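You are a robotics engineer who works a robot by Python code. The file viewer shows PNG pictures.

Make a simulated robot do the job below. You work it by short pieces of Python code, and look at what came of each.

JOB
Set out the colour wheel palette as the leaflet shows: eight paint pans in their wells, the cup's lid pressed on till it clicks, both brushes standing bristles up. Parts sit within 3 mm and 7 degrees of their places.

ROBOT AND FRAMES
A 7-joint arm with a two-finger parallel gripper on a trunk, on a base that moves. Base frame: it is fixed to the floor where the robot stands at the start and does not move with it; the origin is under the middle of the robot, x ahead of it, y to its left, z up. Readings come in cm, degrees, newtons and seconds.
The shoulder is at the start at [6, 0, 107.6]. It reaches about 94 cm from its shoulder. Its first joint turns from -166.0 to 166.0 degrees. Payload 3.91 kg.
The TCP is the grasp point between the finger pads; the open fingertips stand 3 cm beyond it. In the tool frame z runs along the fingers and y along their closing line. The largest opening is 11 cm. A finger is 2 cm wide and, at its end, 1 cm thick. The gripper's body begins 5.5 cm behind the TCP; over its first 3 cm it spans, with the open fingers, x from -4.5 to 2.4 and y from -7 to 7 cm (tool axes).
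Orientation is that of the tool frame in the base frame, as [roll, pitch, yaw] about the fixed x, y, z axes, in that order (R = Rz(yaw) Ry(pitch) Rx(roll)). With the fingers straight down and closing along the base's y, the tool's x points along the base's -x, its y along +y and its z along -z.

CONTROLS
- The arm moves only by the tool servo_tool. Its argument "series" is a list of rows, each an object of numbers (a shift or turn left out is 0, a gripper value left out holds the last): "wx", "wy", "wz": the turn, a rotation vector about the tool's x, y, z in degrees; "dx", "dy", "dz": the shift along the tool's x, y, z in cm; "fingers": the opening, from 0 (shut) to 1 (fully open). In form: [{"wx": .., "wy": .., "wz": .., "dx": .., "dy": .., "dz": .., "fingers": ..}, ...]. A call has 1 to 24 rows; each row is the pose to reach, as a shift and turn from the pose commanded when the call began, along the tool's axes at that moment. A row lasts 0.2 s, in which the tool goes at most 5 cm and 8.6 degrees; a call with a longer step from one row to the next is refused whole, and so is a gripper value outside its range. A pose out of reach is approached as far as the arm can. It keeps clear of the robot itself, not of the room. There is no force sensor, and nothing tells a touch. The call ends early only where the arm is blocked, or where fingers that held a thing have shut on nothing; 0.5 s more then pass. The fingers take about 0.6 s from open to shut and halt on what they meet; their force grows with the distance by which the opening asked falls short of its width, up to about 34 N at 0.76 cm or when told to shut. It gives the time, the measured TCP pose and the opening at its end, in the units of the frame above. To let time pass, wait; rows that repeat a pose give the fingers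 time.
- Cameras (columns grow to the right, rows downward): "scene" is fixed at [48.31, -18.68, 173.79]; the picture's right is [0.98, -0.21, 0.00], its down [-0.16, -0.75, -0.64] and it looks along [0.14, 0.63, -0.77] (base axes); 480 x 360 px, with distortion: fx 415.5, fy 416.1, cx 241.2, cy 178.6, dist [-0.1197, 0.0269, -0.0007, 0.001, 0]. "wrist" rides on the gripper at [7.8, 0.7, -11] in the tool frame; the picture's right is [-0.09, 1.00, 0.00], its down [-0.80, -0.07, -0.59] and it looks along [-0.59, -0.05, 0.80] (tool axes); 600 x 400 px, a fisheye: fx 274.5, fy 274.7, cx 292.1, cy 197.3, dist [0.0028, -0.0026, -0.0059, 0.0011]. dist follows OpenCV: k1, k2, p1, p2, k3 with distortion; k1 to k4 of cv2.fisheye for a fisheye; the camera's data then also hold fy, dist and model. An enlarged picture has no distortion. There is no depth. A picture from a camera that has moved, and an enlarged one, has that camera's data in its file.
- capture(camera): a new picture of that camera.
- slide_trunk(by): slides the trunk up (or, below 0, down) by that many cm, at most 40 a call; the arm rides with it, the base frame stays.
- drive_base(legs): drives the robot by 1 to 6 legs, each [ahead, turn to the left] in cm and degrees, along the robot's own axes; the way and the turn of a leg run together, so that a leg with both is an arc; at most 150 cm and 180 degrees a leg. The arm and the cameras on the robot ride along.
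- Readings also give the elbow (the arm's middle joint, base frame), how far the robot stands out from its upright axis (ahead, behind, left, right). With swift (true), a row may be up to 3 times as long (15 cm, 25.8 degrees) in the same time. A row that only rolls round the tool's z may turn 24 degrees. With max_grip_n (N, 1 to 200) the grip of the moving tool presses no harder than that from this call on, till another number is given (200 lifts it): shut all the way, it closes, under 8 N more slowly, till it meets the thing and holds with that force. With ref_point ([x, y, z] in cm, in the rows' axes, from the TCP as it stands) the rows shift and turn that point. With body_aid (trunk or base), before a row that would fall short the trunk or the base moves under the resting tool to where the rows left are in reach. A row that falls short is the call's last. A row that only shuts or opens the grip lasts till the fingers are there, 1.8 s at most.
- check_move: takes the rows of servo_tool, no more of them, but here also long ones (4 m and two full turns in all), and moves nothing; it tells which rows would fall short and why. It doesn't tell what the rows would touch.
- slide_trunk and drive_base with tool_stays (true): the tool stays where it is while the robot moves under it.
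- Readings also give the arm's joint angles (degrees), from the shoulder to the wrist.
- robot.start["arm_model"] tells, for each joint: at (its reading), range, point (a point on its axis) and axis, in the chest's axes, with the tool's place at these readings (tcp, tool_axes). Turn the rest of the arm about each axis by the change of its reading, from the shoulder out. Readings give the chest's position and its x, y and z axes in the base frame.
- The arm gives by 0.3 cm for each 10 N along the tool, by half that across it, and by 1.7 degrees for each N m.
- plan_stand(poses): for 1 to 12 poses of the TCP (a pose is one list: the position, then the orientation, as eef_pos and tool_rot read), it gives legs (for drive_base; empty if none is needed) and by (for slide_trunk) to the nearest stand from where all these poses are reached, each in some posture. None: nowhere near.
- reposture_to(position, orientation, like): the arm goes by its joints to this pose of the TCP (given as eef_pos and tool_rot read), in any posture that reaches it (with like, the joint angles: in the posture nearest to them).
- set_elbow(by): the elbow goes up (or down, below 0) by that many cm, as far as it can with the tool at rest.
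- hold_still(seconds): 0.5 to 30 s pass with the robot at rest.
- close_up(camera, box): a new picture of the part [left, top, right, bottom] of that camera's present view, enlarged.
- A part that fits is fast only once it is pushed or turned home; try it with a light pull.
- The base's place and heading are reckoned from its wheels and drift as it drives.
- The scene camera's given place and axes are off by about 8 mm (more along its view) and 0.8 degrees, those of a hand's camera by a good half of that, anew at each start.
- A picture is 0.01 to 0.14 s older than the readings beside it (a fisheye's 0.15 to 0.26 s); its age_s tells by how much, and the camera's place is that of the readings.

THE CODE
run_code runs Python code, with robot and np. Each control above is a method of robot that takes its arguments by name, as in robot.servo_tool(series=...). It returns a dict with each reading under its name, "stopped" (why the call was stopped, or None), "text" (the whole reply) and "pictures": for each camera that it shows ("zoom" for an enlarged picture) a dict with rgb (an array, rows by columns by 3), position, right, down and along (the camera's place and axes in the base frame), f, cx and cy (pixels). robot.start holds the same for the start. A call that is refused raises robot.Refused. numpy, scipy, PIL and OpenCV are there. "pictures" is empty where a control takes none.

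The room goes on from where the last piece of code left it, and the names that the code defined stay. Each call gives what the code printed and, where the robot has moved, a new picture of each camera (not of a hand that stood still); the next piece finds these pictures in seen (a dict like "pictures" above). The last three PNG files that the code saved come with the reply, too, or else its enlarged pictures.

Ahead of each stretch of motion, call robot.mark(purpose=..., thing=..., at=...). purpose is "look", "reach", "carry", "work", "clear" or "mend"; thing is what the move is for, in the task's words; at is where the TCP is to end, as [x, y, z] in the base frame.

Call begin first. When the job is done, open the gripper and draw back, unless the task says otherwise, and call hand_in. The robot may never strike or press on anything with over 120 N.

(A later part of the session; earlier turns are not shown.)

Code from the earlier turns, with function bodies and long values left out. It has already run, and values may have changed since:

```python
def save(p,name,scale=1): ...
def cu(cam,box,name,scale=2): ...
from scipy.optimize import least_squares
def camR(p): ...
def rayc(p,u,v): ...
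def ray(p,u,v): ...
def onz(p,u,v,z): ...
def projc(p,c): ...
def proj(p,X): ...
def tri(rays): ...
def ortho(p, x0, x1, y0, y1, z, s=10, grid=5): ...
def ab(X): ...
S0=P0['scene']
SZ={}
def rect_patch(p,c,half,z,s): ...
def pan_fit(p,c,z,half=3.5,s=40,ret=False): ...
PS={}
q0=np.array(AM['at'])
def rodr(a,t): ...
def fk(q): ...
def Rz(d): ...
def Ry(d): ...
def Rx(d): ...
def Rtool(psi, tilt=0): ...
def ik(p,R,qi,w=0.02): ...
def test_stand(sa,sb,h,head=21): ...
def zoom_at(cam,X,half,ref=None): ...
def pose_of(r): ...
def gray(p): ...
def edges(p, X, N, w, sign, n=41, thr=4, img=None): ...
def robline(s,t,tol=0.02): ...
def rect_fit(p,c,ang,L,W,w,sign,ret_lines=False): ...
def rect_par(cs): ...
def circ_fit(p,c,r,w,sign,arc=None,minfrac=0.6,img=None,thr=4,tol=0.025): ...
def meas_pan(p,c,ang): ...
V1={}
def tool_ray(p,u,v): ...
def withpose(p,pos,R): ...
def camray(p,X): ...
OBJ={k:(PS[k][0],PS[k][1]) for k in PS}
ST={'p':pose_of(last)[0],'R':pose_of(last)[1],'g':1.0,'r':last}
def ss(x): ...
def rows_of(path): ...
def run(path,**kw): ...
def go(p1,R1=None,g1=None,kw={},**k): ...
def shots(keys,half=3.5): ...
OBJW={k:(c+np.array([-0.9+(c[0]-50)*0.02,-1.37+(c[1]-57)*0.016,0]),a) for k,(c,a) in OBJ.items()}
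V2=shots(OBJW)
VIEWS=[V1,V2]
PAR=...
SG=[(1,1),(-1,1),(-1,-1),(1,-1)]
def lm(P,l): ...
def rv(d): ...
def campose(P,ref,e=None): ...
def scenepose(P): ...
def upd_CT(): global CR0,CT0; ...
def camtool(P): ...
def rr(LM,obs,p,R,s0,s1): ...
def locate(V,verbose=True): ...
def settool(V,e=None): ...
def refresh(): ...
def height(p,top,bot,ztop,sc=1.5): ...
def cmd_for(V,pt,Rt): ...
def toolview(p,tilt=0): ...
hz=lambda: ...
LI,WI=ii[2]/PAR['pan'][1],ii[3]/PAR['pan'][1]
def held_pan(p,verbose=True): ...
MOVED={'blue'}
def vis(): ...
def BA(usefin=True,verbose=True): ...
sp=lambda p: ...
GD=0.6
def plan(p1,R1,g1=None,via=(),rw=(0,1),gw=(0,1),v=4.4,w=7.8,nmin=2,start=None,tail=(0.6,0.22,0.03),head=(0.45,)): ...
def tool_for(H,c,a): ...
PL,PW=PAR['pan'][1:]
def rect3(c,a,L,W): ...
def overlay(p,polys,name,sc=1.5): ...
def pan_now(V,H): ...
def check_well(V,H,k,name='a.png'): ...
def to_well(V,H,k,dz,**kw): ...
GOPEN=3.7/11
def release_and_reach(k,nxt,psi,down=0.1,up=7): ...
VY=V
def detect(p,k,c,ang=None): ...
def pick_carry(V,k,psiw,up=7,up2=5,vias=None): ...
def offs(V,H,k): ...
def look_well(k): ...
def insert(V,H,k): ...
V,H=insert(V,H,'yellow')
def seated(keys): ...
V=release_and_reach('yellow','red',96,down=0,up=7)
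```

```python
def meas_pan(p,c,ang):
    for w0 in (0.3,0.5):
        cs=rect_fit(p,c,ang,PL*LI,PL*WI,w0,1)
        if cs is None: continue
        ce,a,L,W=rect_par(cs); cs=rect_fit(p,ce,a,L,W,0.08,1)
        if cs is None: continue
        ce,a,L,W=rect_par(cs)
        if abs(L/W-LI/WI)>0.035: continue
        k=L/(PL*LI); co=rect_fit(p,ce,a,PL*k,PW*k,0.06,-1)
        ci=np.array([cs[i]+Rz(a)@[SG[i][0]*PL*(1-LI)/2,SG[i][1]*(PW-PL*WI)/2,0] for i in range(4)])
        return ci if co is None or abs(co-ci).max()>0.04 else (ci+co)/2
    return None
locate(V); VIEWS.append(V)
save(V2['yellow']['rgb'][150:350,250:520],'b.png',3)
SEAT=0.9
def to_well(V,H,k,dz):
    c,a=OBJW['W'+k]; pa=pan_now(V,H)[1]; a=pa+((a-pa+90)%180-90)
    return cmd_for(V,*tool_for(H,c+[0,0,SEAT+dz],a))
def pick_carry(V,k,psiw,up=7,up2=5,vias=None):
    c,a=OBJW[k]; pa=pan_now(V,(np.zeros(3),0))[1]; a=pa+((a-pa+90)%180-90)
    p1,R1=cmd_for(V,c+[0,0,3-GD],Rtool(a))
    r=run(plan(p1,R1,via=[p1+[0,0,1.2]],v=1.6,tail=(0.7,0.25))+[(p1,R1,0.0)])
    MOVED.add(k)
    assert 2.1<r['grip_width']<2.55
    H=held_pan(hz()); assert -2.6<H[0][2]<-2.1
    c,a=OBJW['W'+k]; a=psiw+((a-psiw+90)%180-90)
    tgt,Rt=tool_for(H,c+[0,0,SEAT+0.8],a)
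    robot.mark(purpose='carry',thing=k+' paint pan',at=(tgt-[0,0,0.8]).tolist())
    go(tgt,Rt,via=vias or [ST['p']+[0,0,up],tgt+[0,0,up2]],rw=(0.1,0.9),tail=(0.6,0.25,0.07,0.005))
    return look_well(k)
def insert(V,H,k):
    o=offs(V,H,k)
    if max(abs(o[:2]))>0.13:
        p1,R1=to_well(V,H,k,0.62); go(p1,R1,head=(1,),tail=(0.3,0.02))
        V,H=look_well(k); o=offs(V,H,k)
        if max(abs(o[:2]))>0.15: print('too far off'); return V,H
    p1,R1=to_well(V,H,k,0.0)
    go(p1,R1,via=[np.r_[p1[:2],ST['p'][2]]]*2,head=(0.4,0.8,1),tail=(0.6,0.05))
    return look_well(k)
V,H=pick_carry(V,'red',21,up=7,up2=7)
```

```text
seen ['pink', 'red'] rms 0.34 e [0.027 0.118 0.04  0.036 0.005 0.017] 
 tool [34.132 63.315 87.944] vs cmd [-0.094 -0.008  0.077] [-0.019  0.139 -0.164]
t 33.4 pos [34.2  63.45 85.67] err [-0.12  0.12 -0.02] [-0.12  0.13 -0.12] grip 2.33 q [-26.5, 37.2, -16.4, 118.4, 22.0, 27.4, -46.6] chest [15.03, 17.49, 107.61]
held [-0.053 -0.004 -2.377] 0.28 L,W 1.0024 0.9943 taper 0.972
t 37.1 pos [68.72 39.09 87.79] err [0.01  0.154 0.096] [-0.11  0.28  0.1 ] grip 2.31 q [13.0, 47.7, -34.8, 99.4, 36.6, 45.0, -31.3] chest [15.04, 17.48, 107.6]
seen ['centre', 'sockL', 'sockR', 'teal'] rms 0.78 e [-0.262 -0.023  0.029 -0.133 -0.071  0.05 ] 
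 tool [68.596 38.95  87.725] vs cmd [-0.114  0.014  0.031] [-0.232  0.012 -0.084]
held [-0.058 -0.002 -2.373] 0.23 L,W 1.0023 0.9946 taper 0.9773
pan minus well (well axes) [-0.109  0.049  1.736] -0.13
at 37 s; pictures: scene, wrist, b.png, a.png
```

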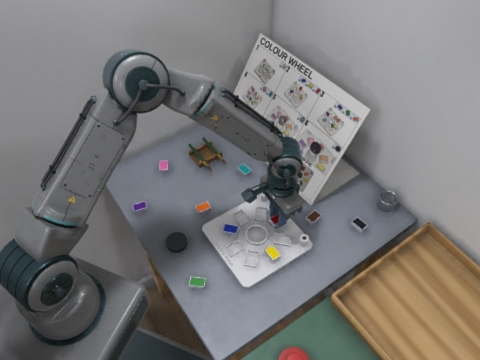

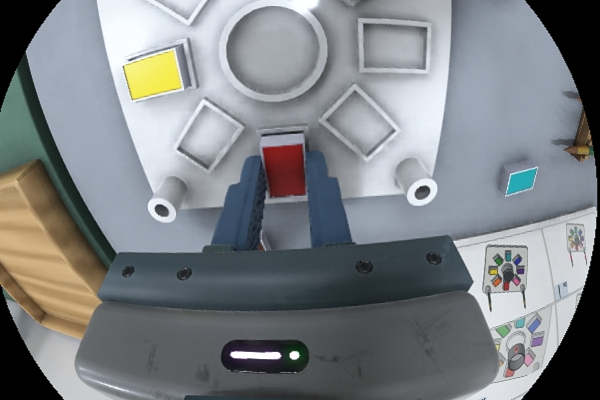

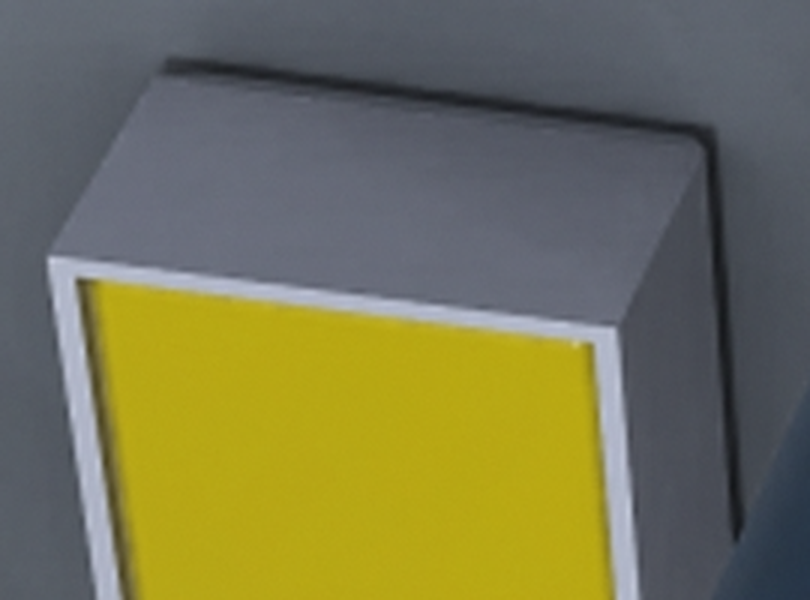

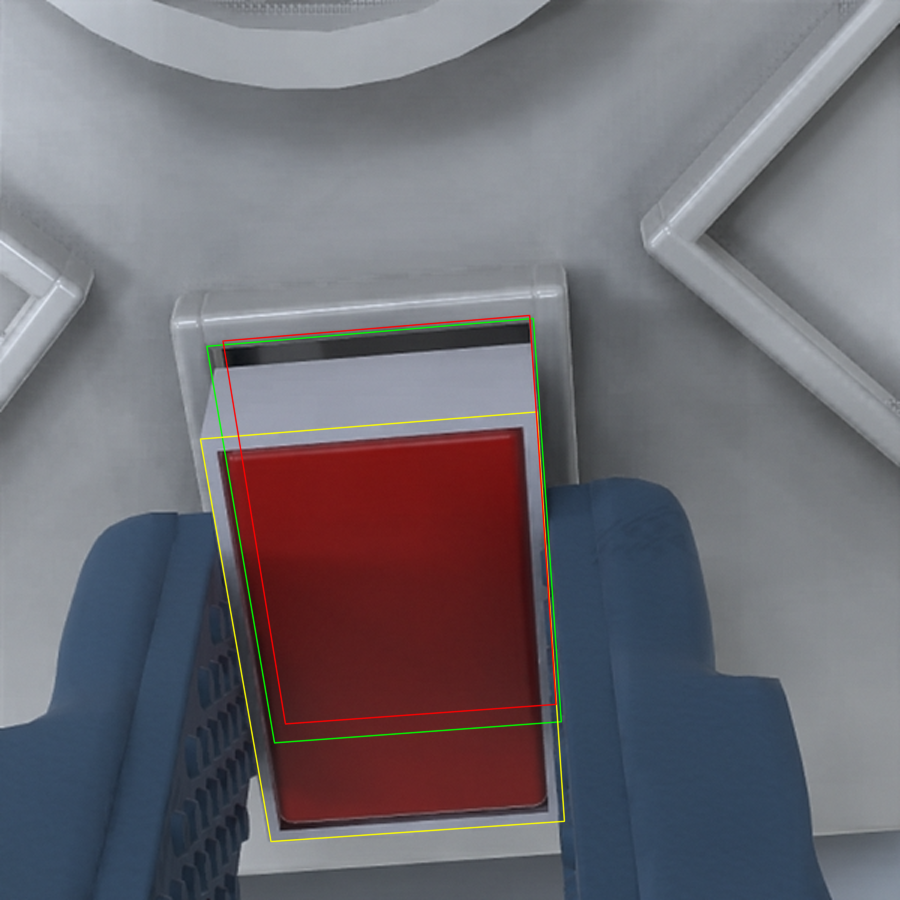

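```python
VIEWS.append(V)
V,H=insert(V,H,'red')
```

```text
t 38.1 pos [68.88 38.82 86.83] err [ 0.051 -0.101 -0.029] [ 0.18  0.07 -0.12] grip 2.31 q [13.8, 48.4, -33.8, 99.4, 37.4, 44.1, -32.1] chest [15.04, 17.48, 107.61]
seen ['centre', 'sockL', 'sockR', 'teal'] rms 0.62 e [-0.132 -0.034  0.172  0.004  0.002 -0.044] 
 tool [68.68  38.953 87.091] vs cmd [-0.149  0.032  0.233] [ 0.202  0.047 -0.168]
held [-0.058 -0.003 -2.372] 0.24 L,W 1.0022 0.9947 taper 0.9765
pan minus well (well axes) [-0.021  0.045  1.102] -0.08
at 38 s; pictures: scene, wrist, a.png
```

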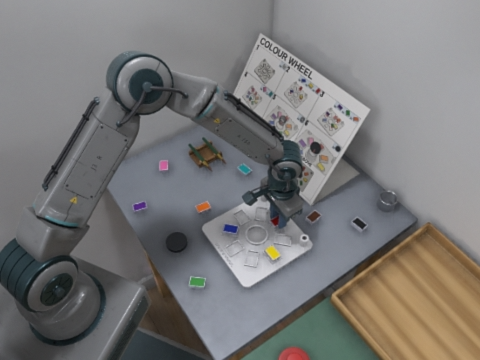

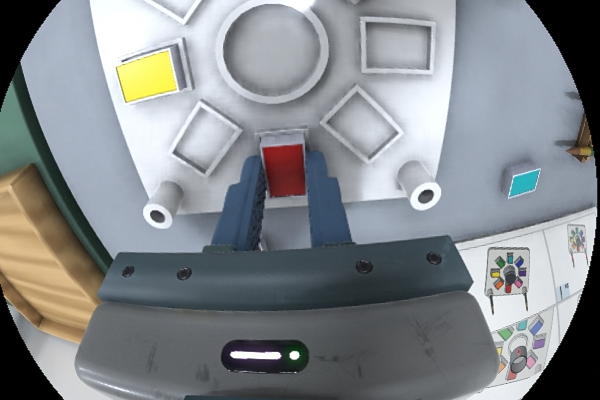

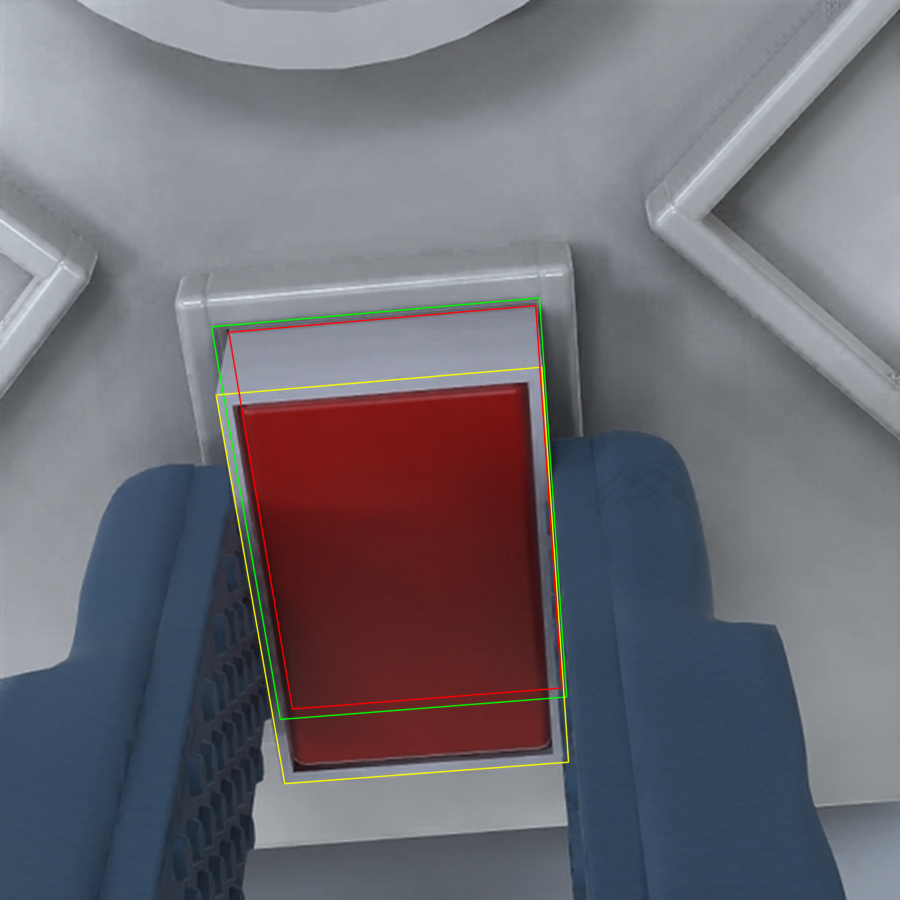

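```python
V=release_and_reach('red','purple',8,down=0.05,up=7)
seated(['blue','yellow','red'])
save(zoom_at('scene',OBJ['centre'][0],12,S0),'a.png',2)
```

```text
t 38.9 pos [68.68 38.97 86.69] err [-0.149  0.049 -0.119] [ 0.14  0.16 -0.22] grip 3.43 q [13.8, 48.5, -33.7, 99.4, 37.4, 44.0, -32.1] chest [15.05, 17.48, 107.6]
t 41.6 pos [33.82 51.9  87.82] err [-0.121  0.004 -0.047] [ 0.27  0.24 -0.18] grip 3.71 q [-38.4, 29.3, -36.1, 138.1, 45.7, 24.2, 11.4] chest [14.99, 17.43, 107.6]
seen ['purple'] rms 0.48 e [ 0.055 -0.025  0.103 -0.017 -0.063  0.061] 
 tool [33.874 51.974 87.907] vs cmd [-0.067  0.078  0.041] [ 0.094  0.171 -0.178]
blue seated off [0.035 0.133 0.   ] -0.26 3.376 2.171
yellow seated off [0.097 0.129 0.   ] 0.24 3.377 2.176
red seated off [0.009 0.194 0.   ] -0.44 3.367 2.168
at 42 s; pictures: scene, wrist, a.png
```

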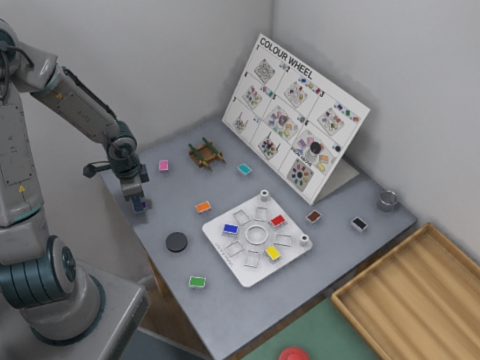

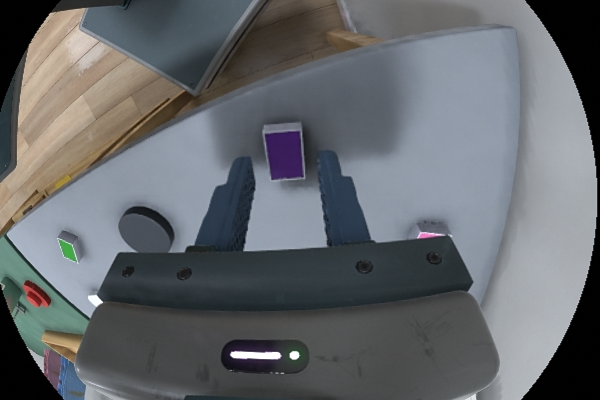

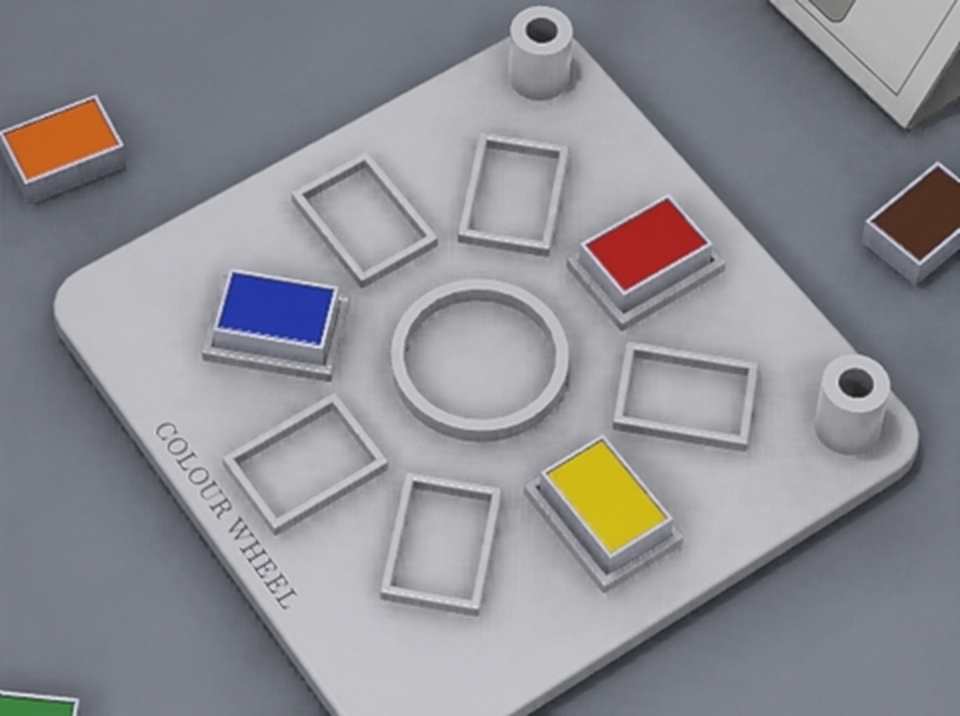

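```python
VP=V; VP['lid']=zoom_at('wrist',[42.3,38.9,83],4.5,V['ref'])
V,H=pick_carry(V,'purple',-68,up=6,up2=6)
```

```text
t 43.6 pos [33.87 51.86 85.73] err [-0.138  0.042  0.004] [ 0.02 -0.04  0.15] grip 2.34 q [-34.2, 32.0, -31.1, 138.1, 49.8, 20.7, 7.2] chest [15.0, 17.44, 107.6]
held [ 0.01  -0.004 -2.446] -0.02 L,W 1.002 0.9952 taper 0.9755
t 46.7 pos [59.94 42.79 87.8 ] err [-0.037  0.121  0.037] [-0.22  0.02  0.01] grip 2.34 q [-10.5, 49.7, -53.2, 113.8, 56.1, 47.2, 48.4] chest [15.13, 17.42, 107.7]
seen ['orange', 'sockL'] rms 0.99 e [-0.188  0.007  0.254 -0.033  0.093 -0.047] 
 tool [59.816 42.794 87.964] vs cmd [-0.161  0.125  0.202] [-0.135  0.091 -0.046]
held [-0.004 -0.009 -2.423] -0.42 L,W 0.9999 1.0004 taper 1.0082
pan minus well (well axes) [0.186 0.114 1.925] -0.44
at 47 s; pictures: scene, wrist, a.png
```

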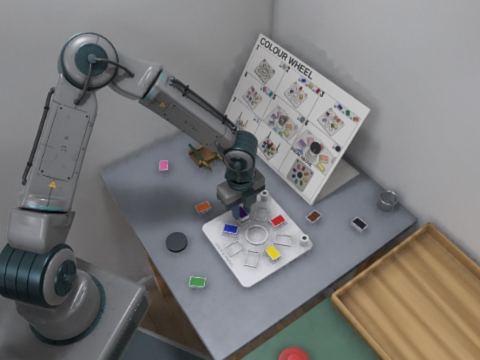

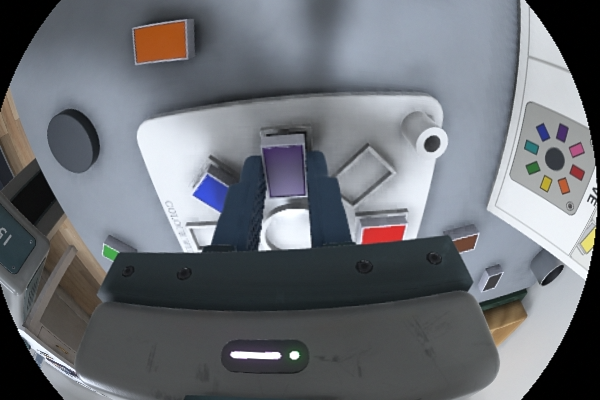

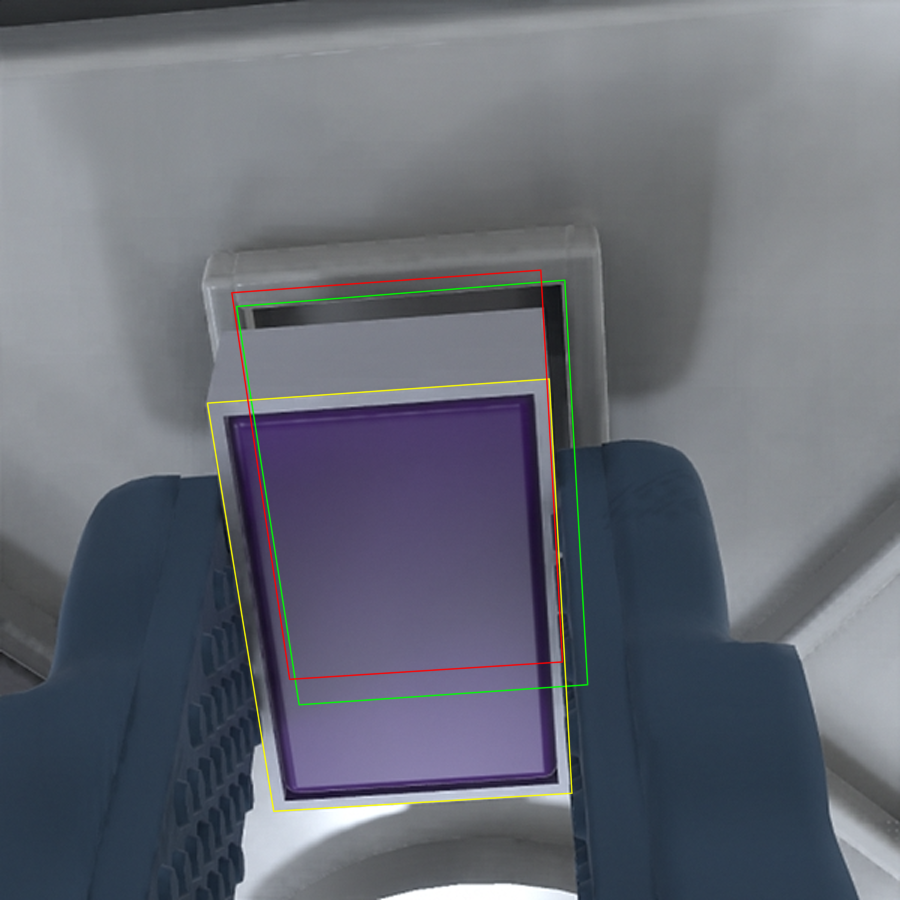

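```python
VP2=V; VP2['lid']=zoom_at('wrist',[42.3,38.9,83],4.5,V['ref'])
V,H=insert(V,H,'purple')
```

```text
t 47.4 pos [60.14 42.64 87.38] err [-0.008  0.108  0.022] [ 0.26 -0.07  0.16] grip 2.34 q [-9.5, 49.7, -52.3, 113.9, 56.9, 46.5, 46.8] chest [15.11, 17.4, 107.7]
seen ['orange', 'sockL'] rms 0.72 e [-0.119 -0.056  0.125 -0.036  0.127 -0.147] 
 tool [60.081 42.647 87.352] vs cmd [-0.067  0.116 -0.006] [0.125 0.008 0.003]
held [-0.005 -0.008 -2.423] -0.45 L,W 0.9999 1.0002 taper 1.011
pan minus well (well axes) [-0.035 -0.092  1.311] 0.02
t 48.5 pos [60.02 42.57 87.16] err [-0.033  0.029  0.213] [-0.06 -0.07  0.18] grip 2.34 q [-9.6, 50.2, -52.2, 113.8, 56.8, 46.3, 47.1] chest [15.12, 17.42, 107.69]
seen ['orange', 'sockL'] rms 0.66 e [-0.173 -0.103  0.016 -0.014  0.019 -0.151] 
 tool [59.997 42.58  87.114] vs cmd [-0.056  0.039  0.167] [-0.047  0.021  0.083]
held [-0.003 -0.007 -2.423] -0.45 L,W 1.0 1.0001 taper 1.0105
pan minus well (well axes) [-0.083  0.021  1.074] 0.09
at 49 s; pictures: scene, wrist, a.png
```

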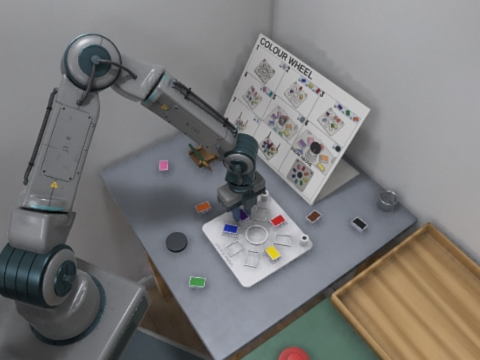

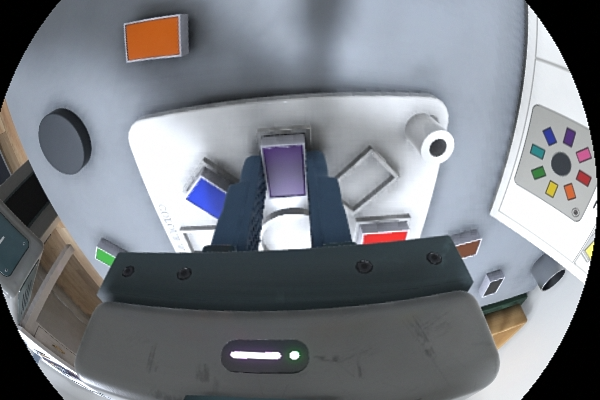

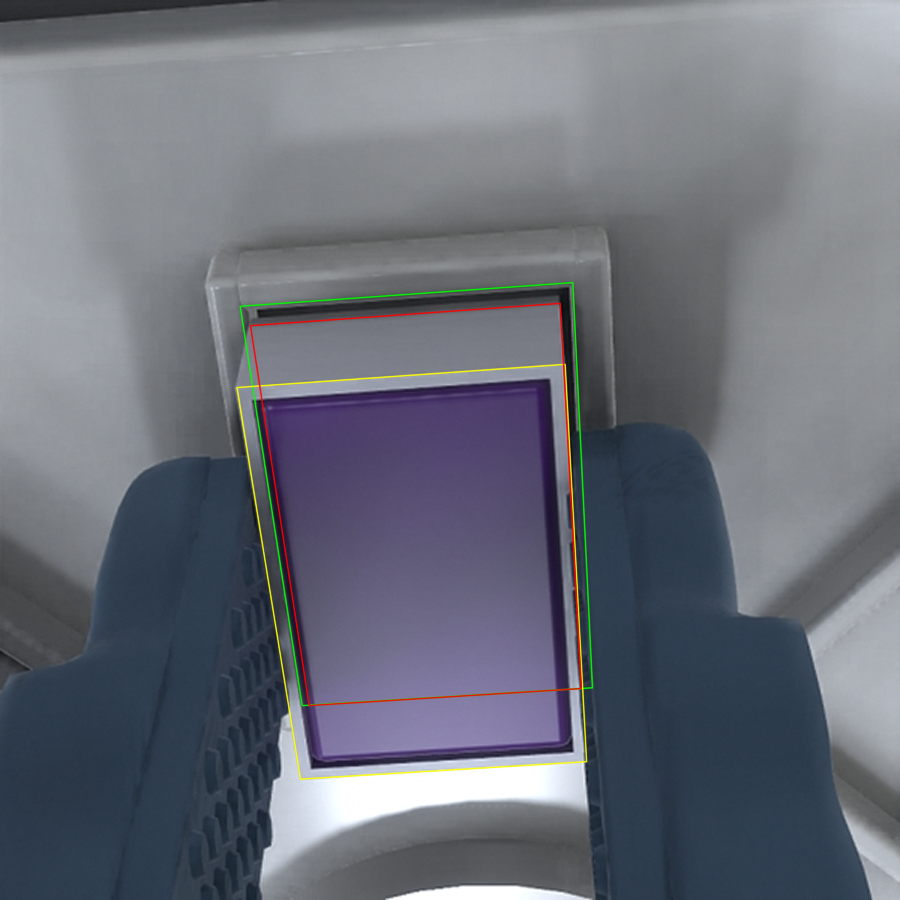

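```python
c,a=OBJW['green']; print(c,a)
tgt=c+[0,0,4.5]
path=plan(tgt,Rtool(a-180),GOPEN,via=[ST['p']+[0,0,6],tgt+[0,0,5]],rw=(0.1,0.85))+[(c+[0,0,2.4],Rtool(a-180),GOPEN)]
print(robot.check_move(series=rows_of(path))['text'])
def chest(r=None):
    r=r or ST['r']; return np.array(r['chest position']),np.array(r['chest axes']).T
def ikw(p,R,q=None,dz=0):
    cp,cR=chest(); q=np.array(ST['r']['joint angles']) if q is None else q
    return ik(cR.T@(p-cp-[0,0,dz]),cR.T@R,q)
print(ikw(c+[0,0,2.4],Rtool(a-180)), ikw(np.array([42.3,38.9,85.4]),Rtool(20)))
for q4 in (140,145,147):
    q=q0.copy(); q[3]=q4; pts=fk(q)[2]; print(q4,np.linalg.norm(pts[5]-pts[1]))
```

```text
[45.948 26.966 83.367] 161.60232786983164
would fall short: row 10, 11, 12 (row 10: joint 4 at its end (1 is at the shoulder); short by 0.7 cm and 0.0 degrees; the last pose is in reach with the trunk moved by -5.0 cm; with body_aid the robot looks for a place from which the rows are in reach)
(array([ 38.084,  25.568,  -8.97 , 147.   ,  26.112,   8.82 ,   2.206]), np.float64(0.2173441831325171)) (array([ 15.955,  26.575,  -5.587, 145.469,  17.309,   8.434,  -2.232]), np.float64(0.0014303420965456144))
140 32.19466271590754
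145 29.301157684235196
147 28.128788294467252
at 49 s; pictures: scene, wrist
```

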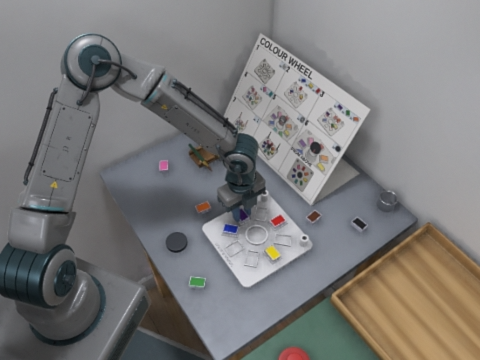

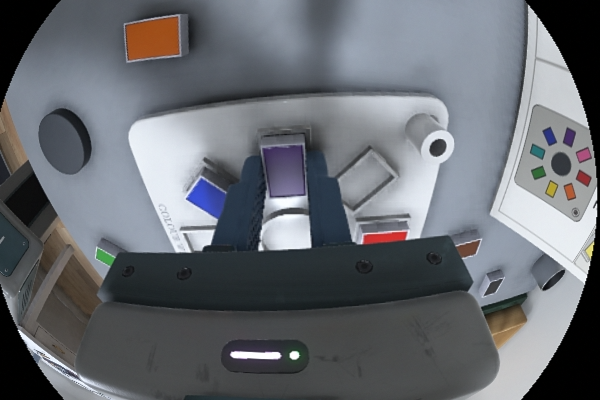

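```python
TILT=0
def gpt(): return np.array([2.7*np.sin(np.radians(TILT)),0,-3*np.cos(np.radians(TILT))+GD])
def held_pan(p,verbose=True):
    q=toolview(p,TILT); L0,W0=PAR['pan'][1]*LI,PAR['pan'][1]*WI
    c=gpt(); a=0; ok=0
    for w in (0.3,0.15,0.08,0.08):
        cs=rect_fit(q,c,a,L0,W0,w,1)
        if cs is None: print('held fit failed',w); continue
        ok+=1
        c,a,L,W=rect_par(cs); o=q['position']; k=(L0*L0+W0*W0)/(L*L0+W*W0); c=o+(c-o)*k
    if not ok: raise RuntimeError('no held pan')
    if verbose: print('held',c,round(a,2),'L,W',round(L/L0,4),round(W/W0,4))
    return c,a
def tool_for(H,c,a):
    psi=a-H[1]; return c-Rz(psi)@H[0], Rtool(psi,TILT)
def pan_now(V,H):
    pt,Rt=V['tool']; M=Rt@Rtool(0,TILT).T; d=M@Rz(H[1])[:,0]; return pt+M@H[0],np.degrees(np.arctan2(d[1],d[0]))
def release_and_reach(k,nxt,psi,down=0.08,up=7,up2=None,shift=(0,0,0),tilt=0):
    global TILT
    robot.mark(purpose='clear',thing=k+' paint pan',at=(ST['p']+[0,0,3]).tolist())
    p=ST['p']-[0,0,down]+shift; run([(p,ST['R'],ST['g']),(p,ST['R'],3.2/11)] if down else [(p,ST['R'],3.2/11)])
    TILT=tilt
    c,a=OBJW[nxt]; a=psi+((a-psi+90)%180-90); pg,Rg=tool_for((gpt(),0),c,a)
    robot.mark(purpose='reach',thing=nxt+' paint pan',at=pg.tolist())
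    tgt=pg+[0,0,2.0]
    go(tgt,Rg,GOPEN,via=[ST['p']+[0,0,up],tgt+[0,0,up2 or up]],rw=(0.1,0.85),gw=(0.2,0.6))
    V=shots(vis()); locate(V); return V
def pick_carry(V,k,psiw,up=7,up2=5,vias=None):
    c,a=OBJW[k]; pa=pan_now(V,(np.zeros(3),0))[1]; a=pa+((a-pa+90)%180-90)
    p1,R1=cmd_for(V,*tool_for((gpt(),0),c,a))
    r=run(plan(p1,R1,via=[p1+[0,0,1.2]],v=1.6,tail=(0.7,0.25))+[(p1,R1,0.0)])
    MOVED.add(k)
    assert 2.1<r['grip_width']<2.55
    H=held_pan(hz()); assert -2.6<H[0][2]<-2.1
    c,a=OBJW['W'+k]; a=psiw+((a-psiw+90)%180-90)
    tgt,Rt=tool_for(H,c+[0,0,SEAT+0.8],a); tgt=tgt+[0.09,-0.04,0]
    robot.mark(purpose='carry',thing=k+' paint pan',at=(tgt-[0,0,0.8]).tolist())
    go(tgt,Rt,via=vias or [ST['p']+[0,0,up],tgt+[0,0,up2]],rw=(0.1,0.9),tail=(0.6,0.25,0.05,0.003))
    return look_well(k)
V=release_and_reach('purple','green',-18,down=0.08,up=6,up2=5,shift=Rz(111.7)@[0.04,0,0],tilt=-5)
seated(['purple'])
save(zoom_at('scene',OBJ['centre'][0],12,S0),'a.png',2)
```

```text
t 49.7 pos [59.98 42.7  86.89] err [-0.058  0.122  0.023] [-0.06 -0.07  0.08] grip 3.15 q [-9.5, 50.4, -52.0, 113.8, 56.9, 46.2, 47.1] chest [15.11, 17.41, 107.7]
t 52.0 pos [46.14 26.86 87.81] err [-0.031 -0.032  0.055] [ 0.09  0.28 -0.1 ] grip 3.73 q [9.5, 29.3, -43.2, 144.1, 51.3, 28.3, -23.9] chest [15.13, 17.41, 107.68]
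seen ['green', 'orange'] rms 1.42 e [-0.142  0.028  0.388  0.062 -0.033 -0.009] 
 tool [46.19  26.999 88.131] vs cmd [0.019 0.107 0.375] [ 0.097  0.132 -0.103]
purple seated off [0.028 0.12  0.   ] 0.28 3.37 2.172
at 52 s; pictures: scene, wrist, a.png
```

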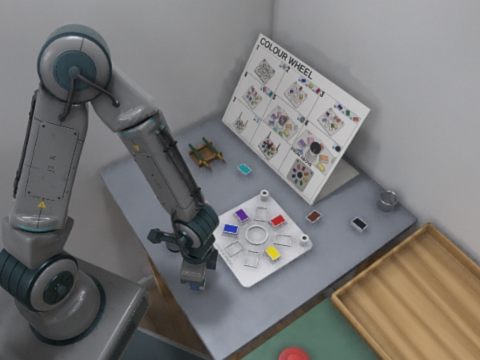

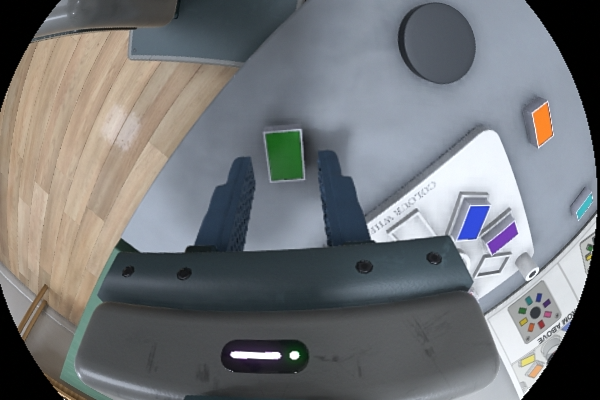

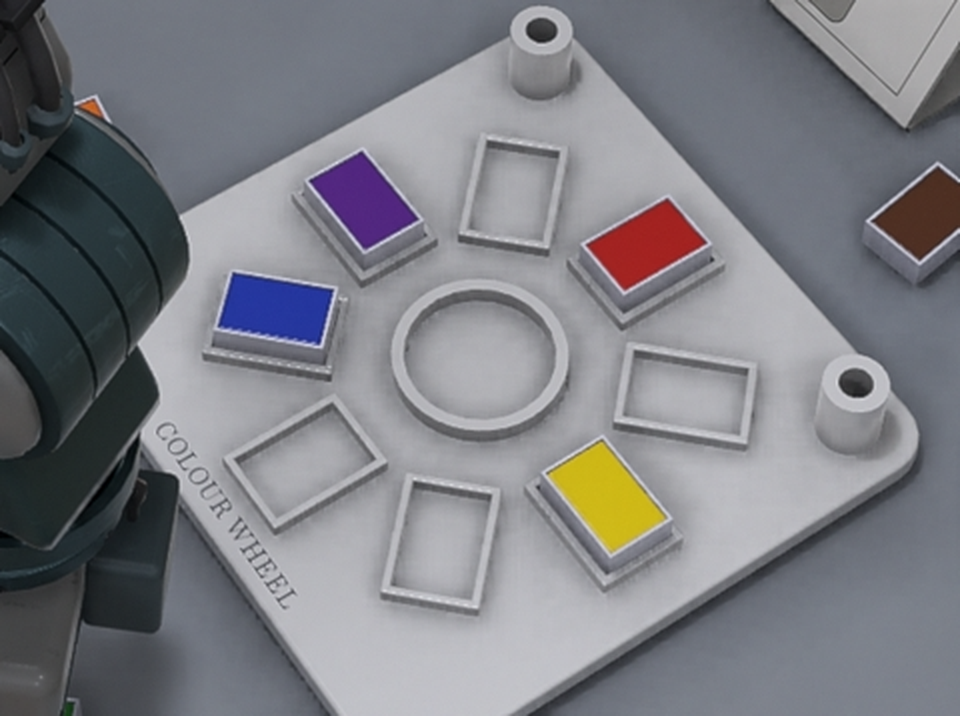

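```python
def cmd_for(V,pt,Rt):
    pc,Rc=V['cmd']; pm,Rm=V['tool']; p=pc+(pt-pm); p[2]=pt[2]-0.0
    return p, Rt@Rm.T@Rc
VG=V; VG['lid']=zoom_at('wrist',[42.3,38.9,83],4.5,V['ref']); VG['EP']=np.array([.15,.15,.5,.1,.1,.2])
V,H=pick_carry(V,'green',66,vias=[ST['p']+[0.3,0,3],OBJW['Wgreen'][0]+[0,0,9]])
```

```text
t 54.1 pos [46.24 26.73 85.67] err [ 0.088 -0.055 -0.085] [ 0.1   0.45 -0.2 ] grip 2.31 q [14.4, 32.1, -37.6, 144.3, 57.3, 25.3, -29.5] chest [15.12, 17.41, 107.68]
held [-0.074 -0.004 -2.4  ] -0.13 L,W 1.0025 0.994
t 57.8 pos [59.89 30.25 87.9 ] err [-0.024 -0.082  0.183] [-0.14  0.17 -0.32] grip 2.31 q [20.2, 36.0, -27.9, 119.7, 22.2, 32.7, -73.7] chest [15.12, 17.41, 107.66]
seen [] rms 0.00 e [0. 0. 0. 0. 0. 0.] 
 tool [59.917 30.355 87.812] vs cmd [0.004 0.023 0.096] [-0.052  0.08  -0.342]
held [-0.082 -0.004 -2.382] 0.08 L,W 1.0013 0.9972
pan minus well (well axes) [-0.01   0.09   1.814] -0.12
at 58 s; pictures: scene, wrist, a.png
```

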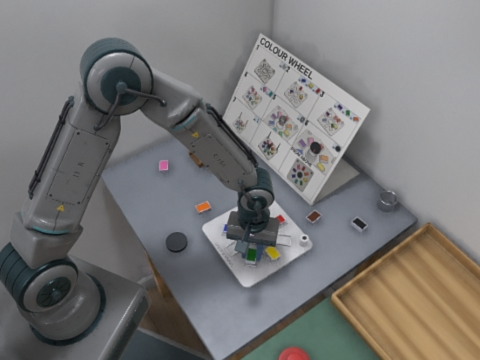

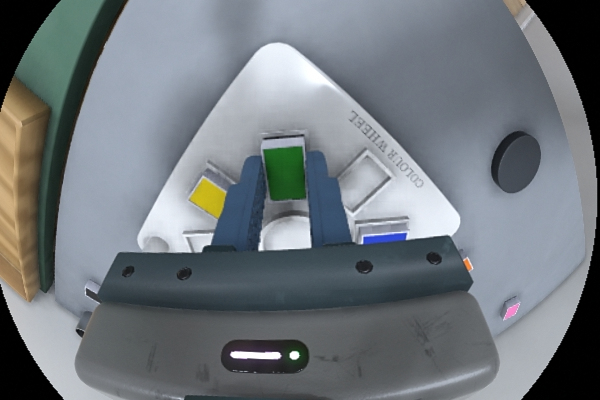

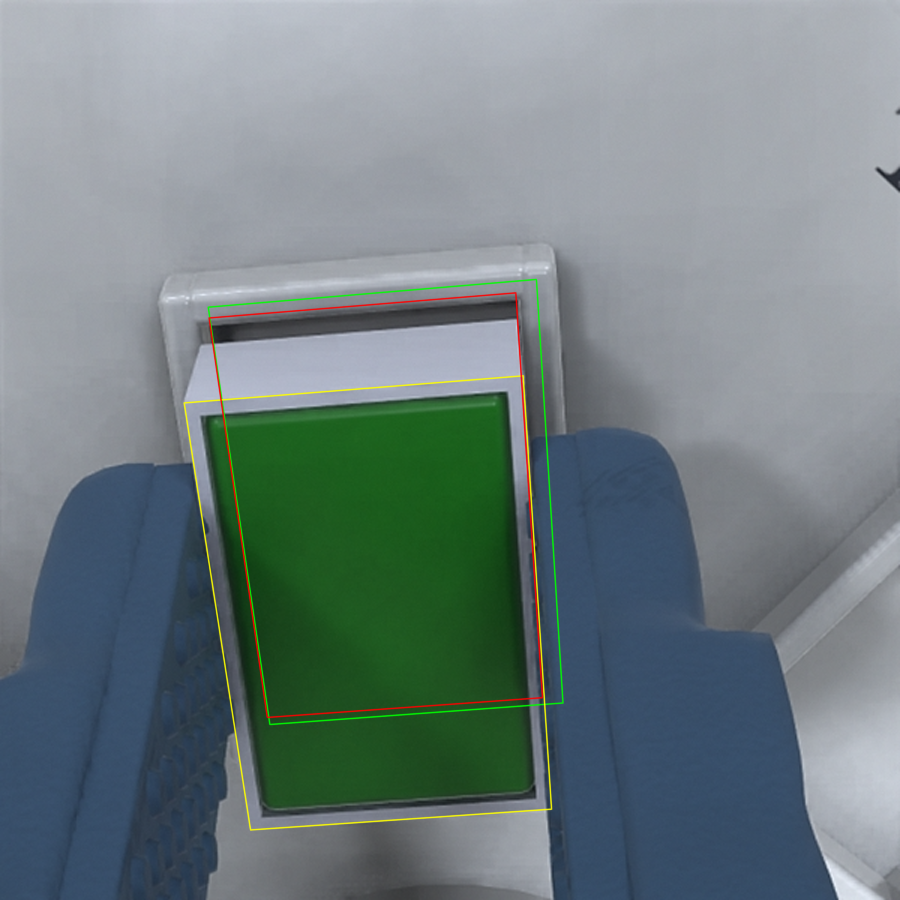

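```python
V['lid']=zoom_at('wrist',[42.3,38.9,83],4.5,V['ref']); V['pink']=zoom_at('wrist',OBJW['pink'][0],3.5,V['ref'])
ims=[]
for nm,p in [('scene',sp(SZ['lid']))]+[(i,withpose(W['lid'],*W['pose'])) for i,W in enumerate([V1,VP,VP2,VG,V]) if W.get('lid')]:
    ims.append(np.clip(ortho(p,38.3,46.3,34.9,42.9,83.0,s=50,grid=0)[:400,:400].astype(float)*1.6,0,255).astype(np.uint8))
while len(ims)<6: ims.append(ims[0]*0)
save(np.vstack([np.hstack(ims[:3]),np.hstack(ims[3:])]),'a.png')
zs=zoom_at('scene',OBJ['Wgreen'][0],8,S0); save(zs,'b.png',2)
save(V['Wgreen']['rgb'][150:260,90:390],'c.png',4)
```

```text
at 58 s; pictures: a.png, b.png, c.png
```

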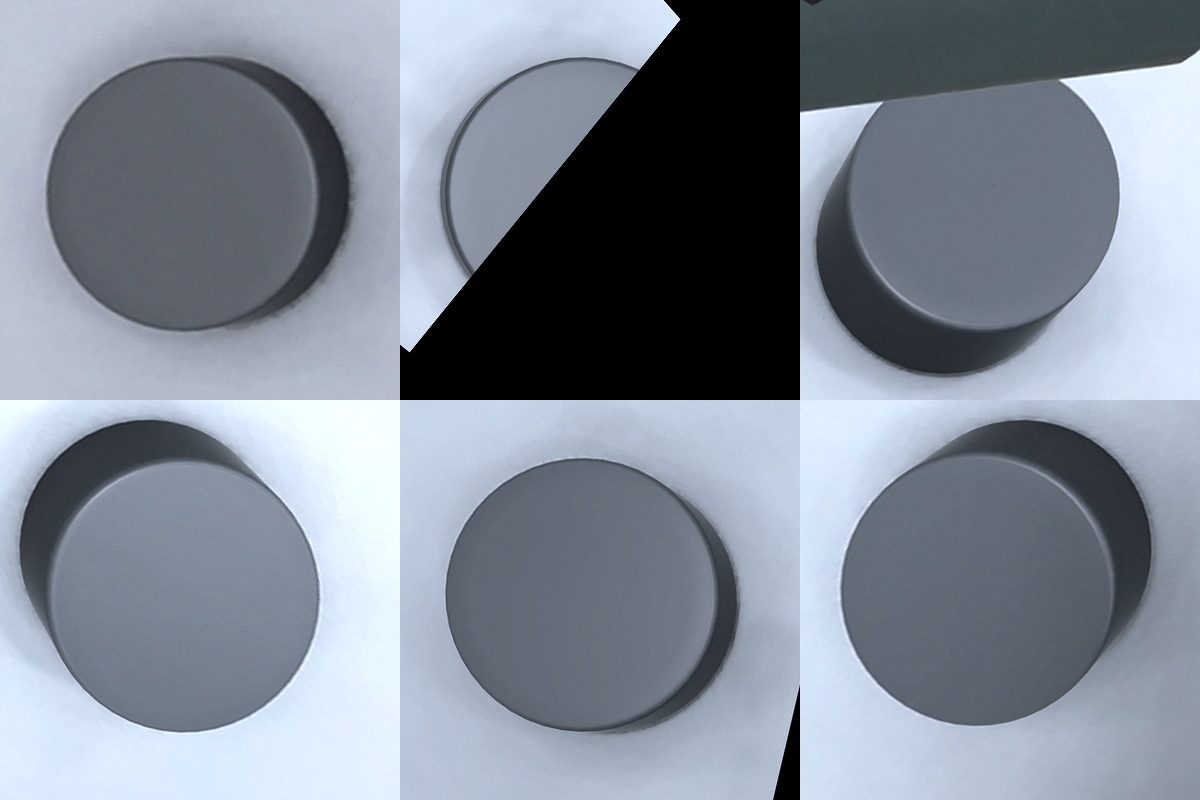

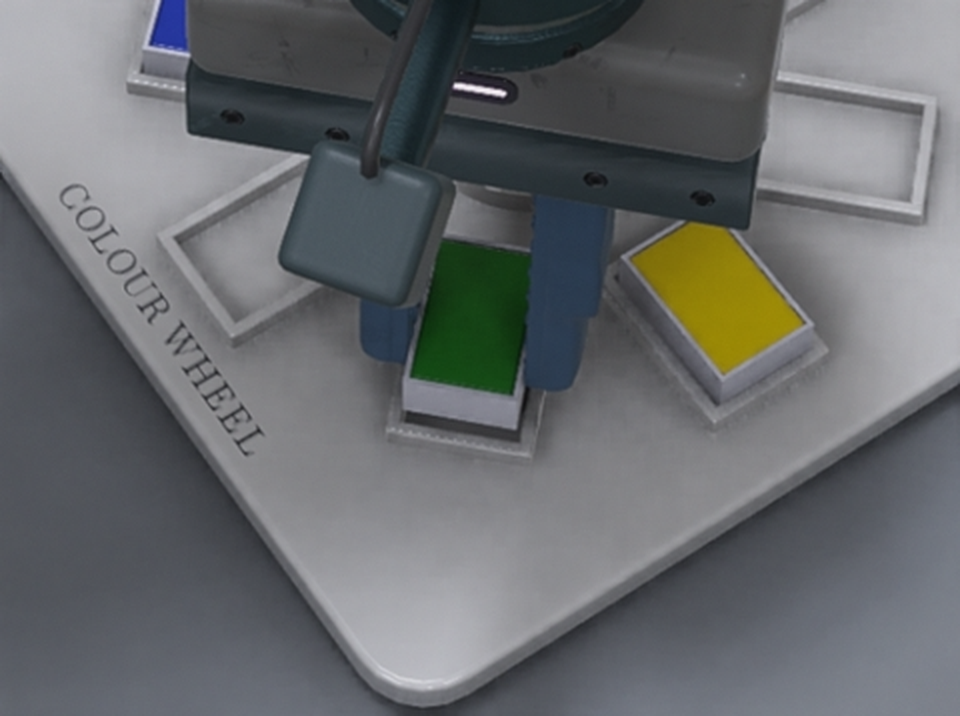

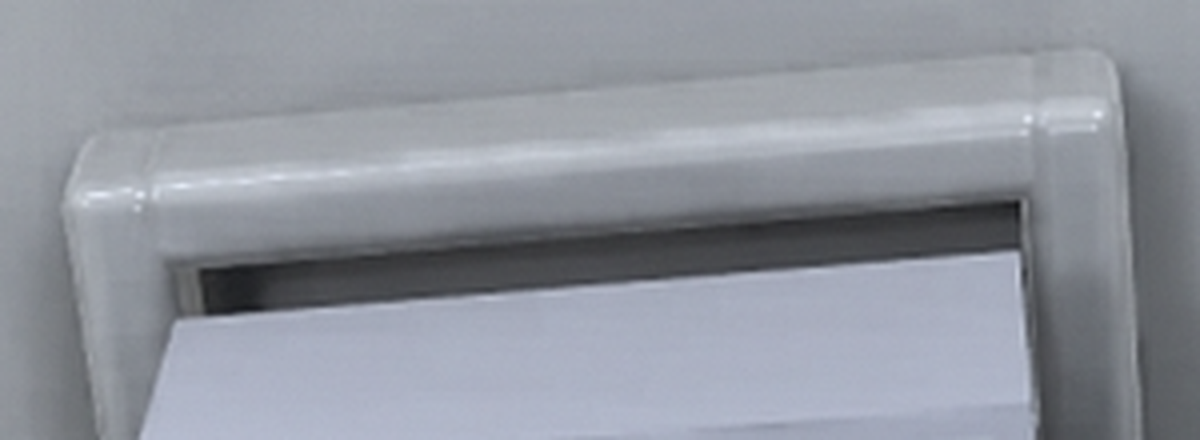

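```python
def lid_fit(p,c):
    d=c-p['position']; a0=np.degrees(np.arctan2(d[1],d[0]))
    f=circ_fit(p,c,2.71,0.3,1,arc=a0+np.arange(-88,89,3.),minfrac=0.8)
    return f
LID=np.array([42.42,39.24,83.0])
for p in [sp(SZ['lid'])]+[withpose(W['lid'],*W['pose']) for W in [VP2,VG,V]]: print(lid_fit(p,LID))
rays=[]
for p in [sp(SZ['lid'])]+[withpose(W['lid'],*W['pose']) for W in [VP2,VG]]:
    d=lid_fit(p,LID)[0]-p['position']; rays.append((p['position'],d/np.linalg.norm(d)))
LID,er=tri(rays); print(LID,er)
def relocate(V,extra,verbose=True):
    obs=dict(V['obs']); LM={l:lm(PAR,l) for l in obs}
    for i,(X,d) in enumerate(extra): obs[('x',i)]=d; LM[('x',i)]=X
    s=least_squares(lambda e:np.r_[rr(LM,obs,*campose(PAR,V['ref'],e),0.006,0.0002),e/[.15,.15,.2,.1,.1,.15]],V['e'],loss='soft_l1',f_scale=2.5); settool(V,s.x)
    print('e',s.x,'rms',np.sqrt(np.mean(s.fun**2)),'vs cmd',V['tool'][0]-V['cmd'][0])
def lidobs(V):
    p=withpose(V['lid'],*V['pose']); return (LID,camray(p,lid_fit(p,LID)[0])[0])
locate(V)
c,a=OBJW['Wgreen']; wc=lambda sx,sy:c+Rz(a+180)@[sx*1.857,sy*1.25,0]
relocate(V,[lidobs(V),(wc(-1,-1),rayc(V['Wgreen'],131.6,215.1)),(wc(-1,1),rayc(V['Wgreen'],346.3,198.9))])
check_well(V,H,'green');
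```

```text
(array([42.42, 39.24, 83.  ]), np.float64(2.740024833614028), np.float64(1.0))
(array([42.385, 39.237, 83.   ]), np.float64(2.7244482479241756), np.float64(1.0))
(array([42.416, 39.269, 83.   ]), np.float64(2.730040033887114), np.float64(1.0))
(array([42.515, 39.373, 83.   ]), np.float64(2.724308262043339), np.float64(1.0))
[42.413 39.248 83.017] [np.float64(0.017658646464071656), np.float64(0.00929064214685089), np.float64(0.01013291006186687)]
seen ['pink'] rms 0.57 e [-0.083 -0.042 -0.04  -0.067  0.006  0.085] 
 tool [59.824 30.305 87.765] vs cmd [-0.09  -0.027  0.049] [-0.119  0.085 -0.257]
e [-0.143 -0.022 -0.029 -0.095  0.002  0.021] rms 0.5631415382709895 vs cmd [-0.142 -0.017  0.057]
pan minus well (well axes) [ 0.088 -0.026  1.775] -0.1
at 58 s; pictures: a.png
```

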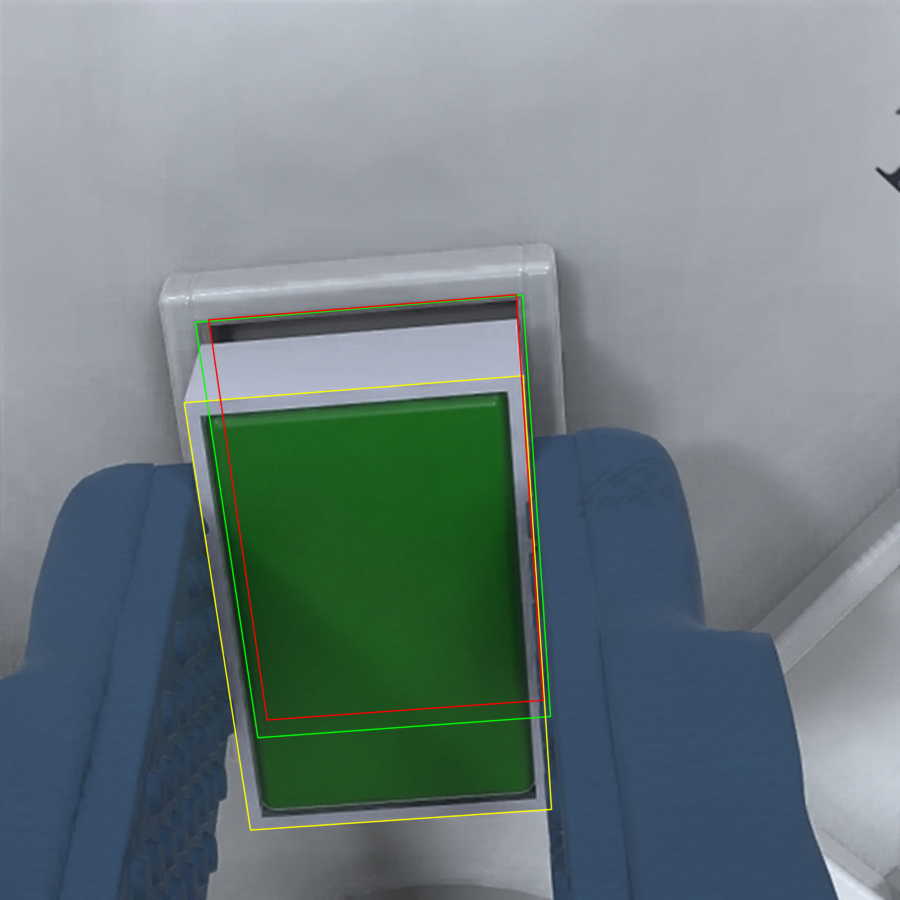

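```python
def shots(keys,half=3.5):
    ref=robot.capture(camera='wrist')['pictures']['wrist']; V={'ref':ref,'r':ST['r'],'cmd':(ST['p'].copy(),ST['R'].copy())}
    for k in list(keys)+(['lid'] if 'lid' not in MOVED else []):
        c=LID if k=='lid' else OBJW[k][0]; u,v=proj(ref,c)[0]
        if 15<u<585 and -5<v<(250 if 70<u<490 else 380) and np.hypot(u-292,v-197)<285:
            z=zoom_at('wrist',c,4.5 if k in('centre','lid') else 2.5 if k[:4]=='sock' else half,ref)
            if z is not None: V[k]=z
    return V
def locate2(V):
    locate(V)
    if V.get('lid'):
        try: relocate(V,[lidobs(V)])
        except Exception as ex: print('lid not seen')
def look_well(k):
    V=shots(vis()); locate2(V); H=held_pan(hz()); check_well(V,H,k); return V,H
V,H=insert(V,H,'green')
```

```text
t 58.8 pos [59.92 30.29 87.03] err [-0.049 -0.106  0.131] [-0.11  0.17 -0.12] grip 2.31 q [21.0, 37.0, -26.8, 119.7, 22.9, 31.6, -74.5] chest [15.12, 17.41, 107.66]
seen ['pink'] rms 0.42 e [ 0.005  0.01   0.041  0.063 -0.003 -0.014] 
 tool [59.825 30.363 87.093] vs cmd [-0.144 -0.033  0.194] [-0.047  0.096 -0.143]
e [ 0.003  0.052  0.07   0.011 -0.007 -0.004] rms 0.2756588014643898 vs cmd [-0.147 -0.001  0.218]
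held [-0.084 -0.005 -2.377] 0.09 L,W 1.001 0.9979
pan minus well (well axes) [-0.012 -0.011  1.122] 0.19
at 59 s; pictures: scene, wrist, a.png
```

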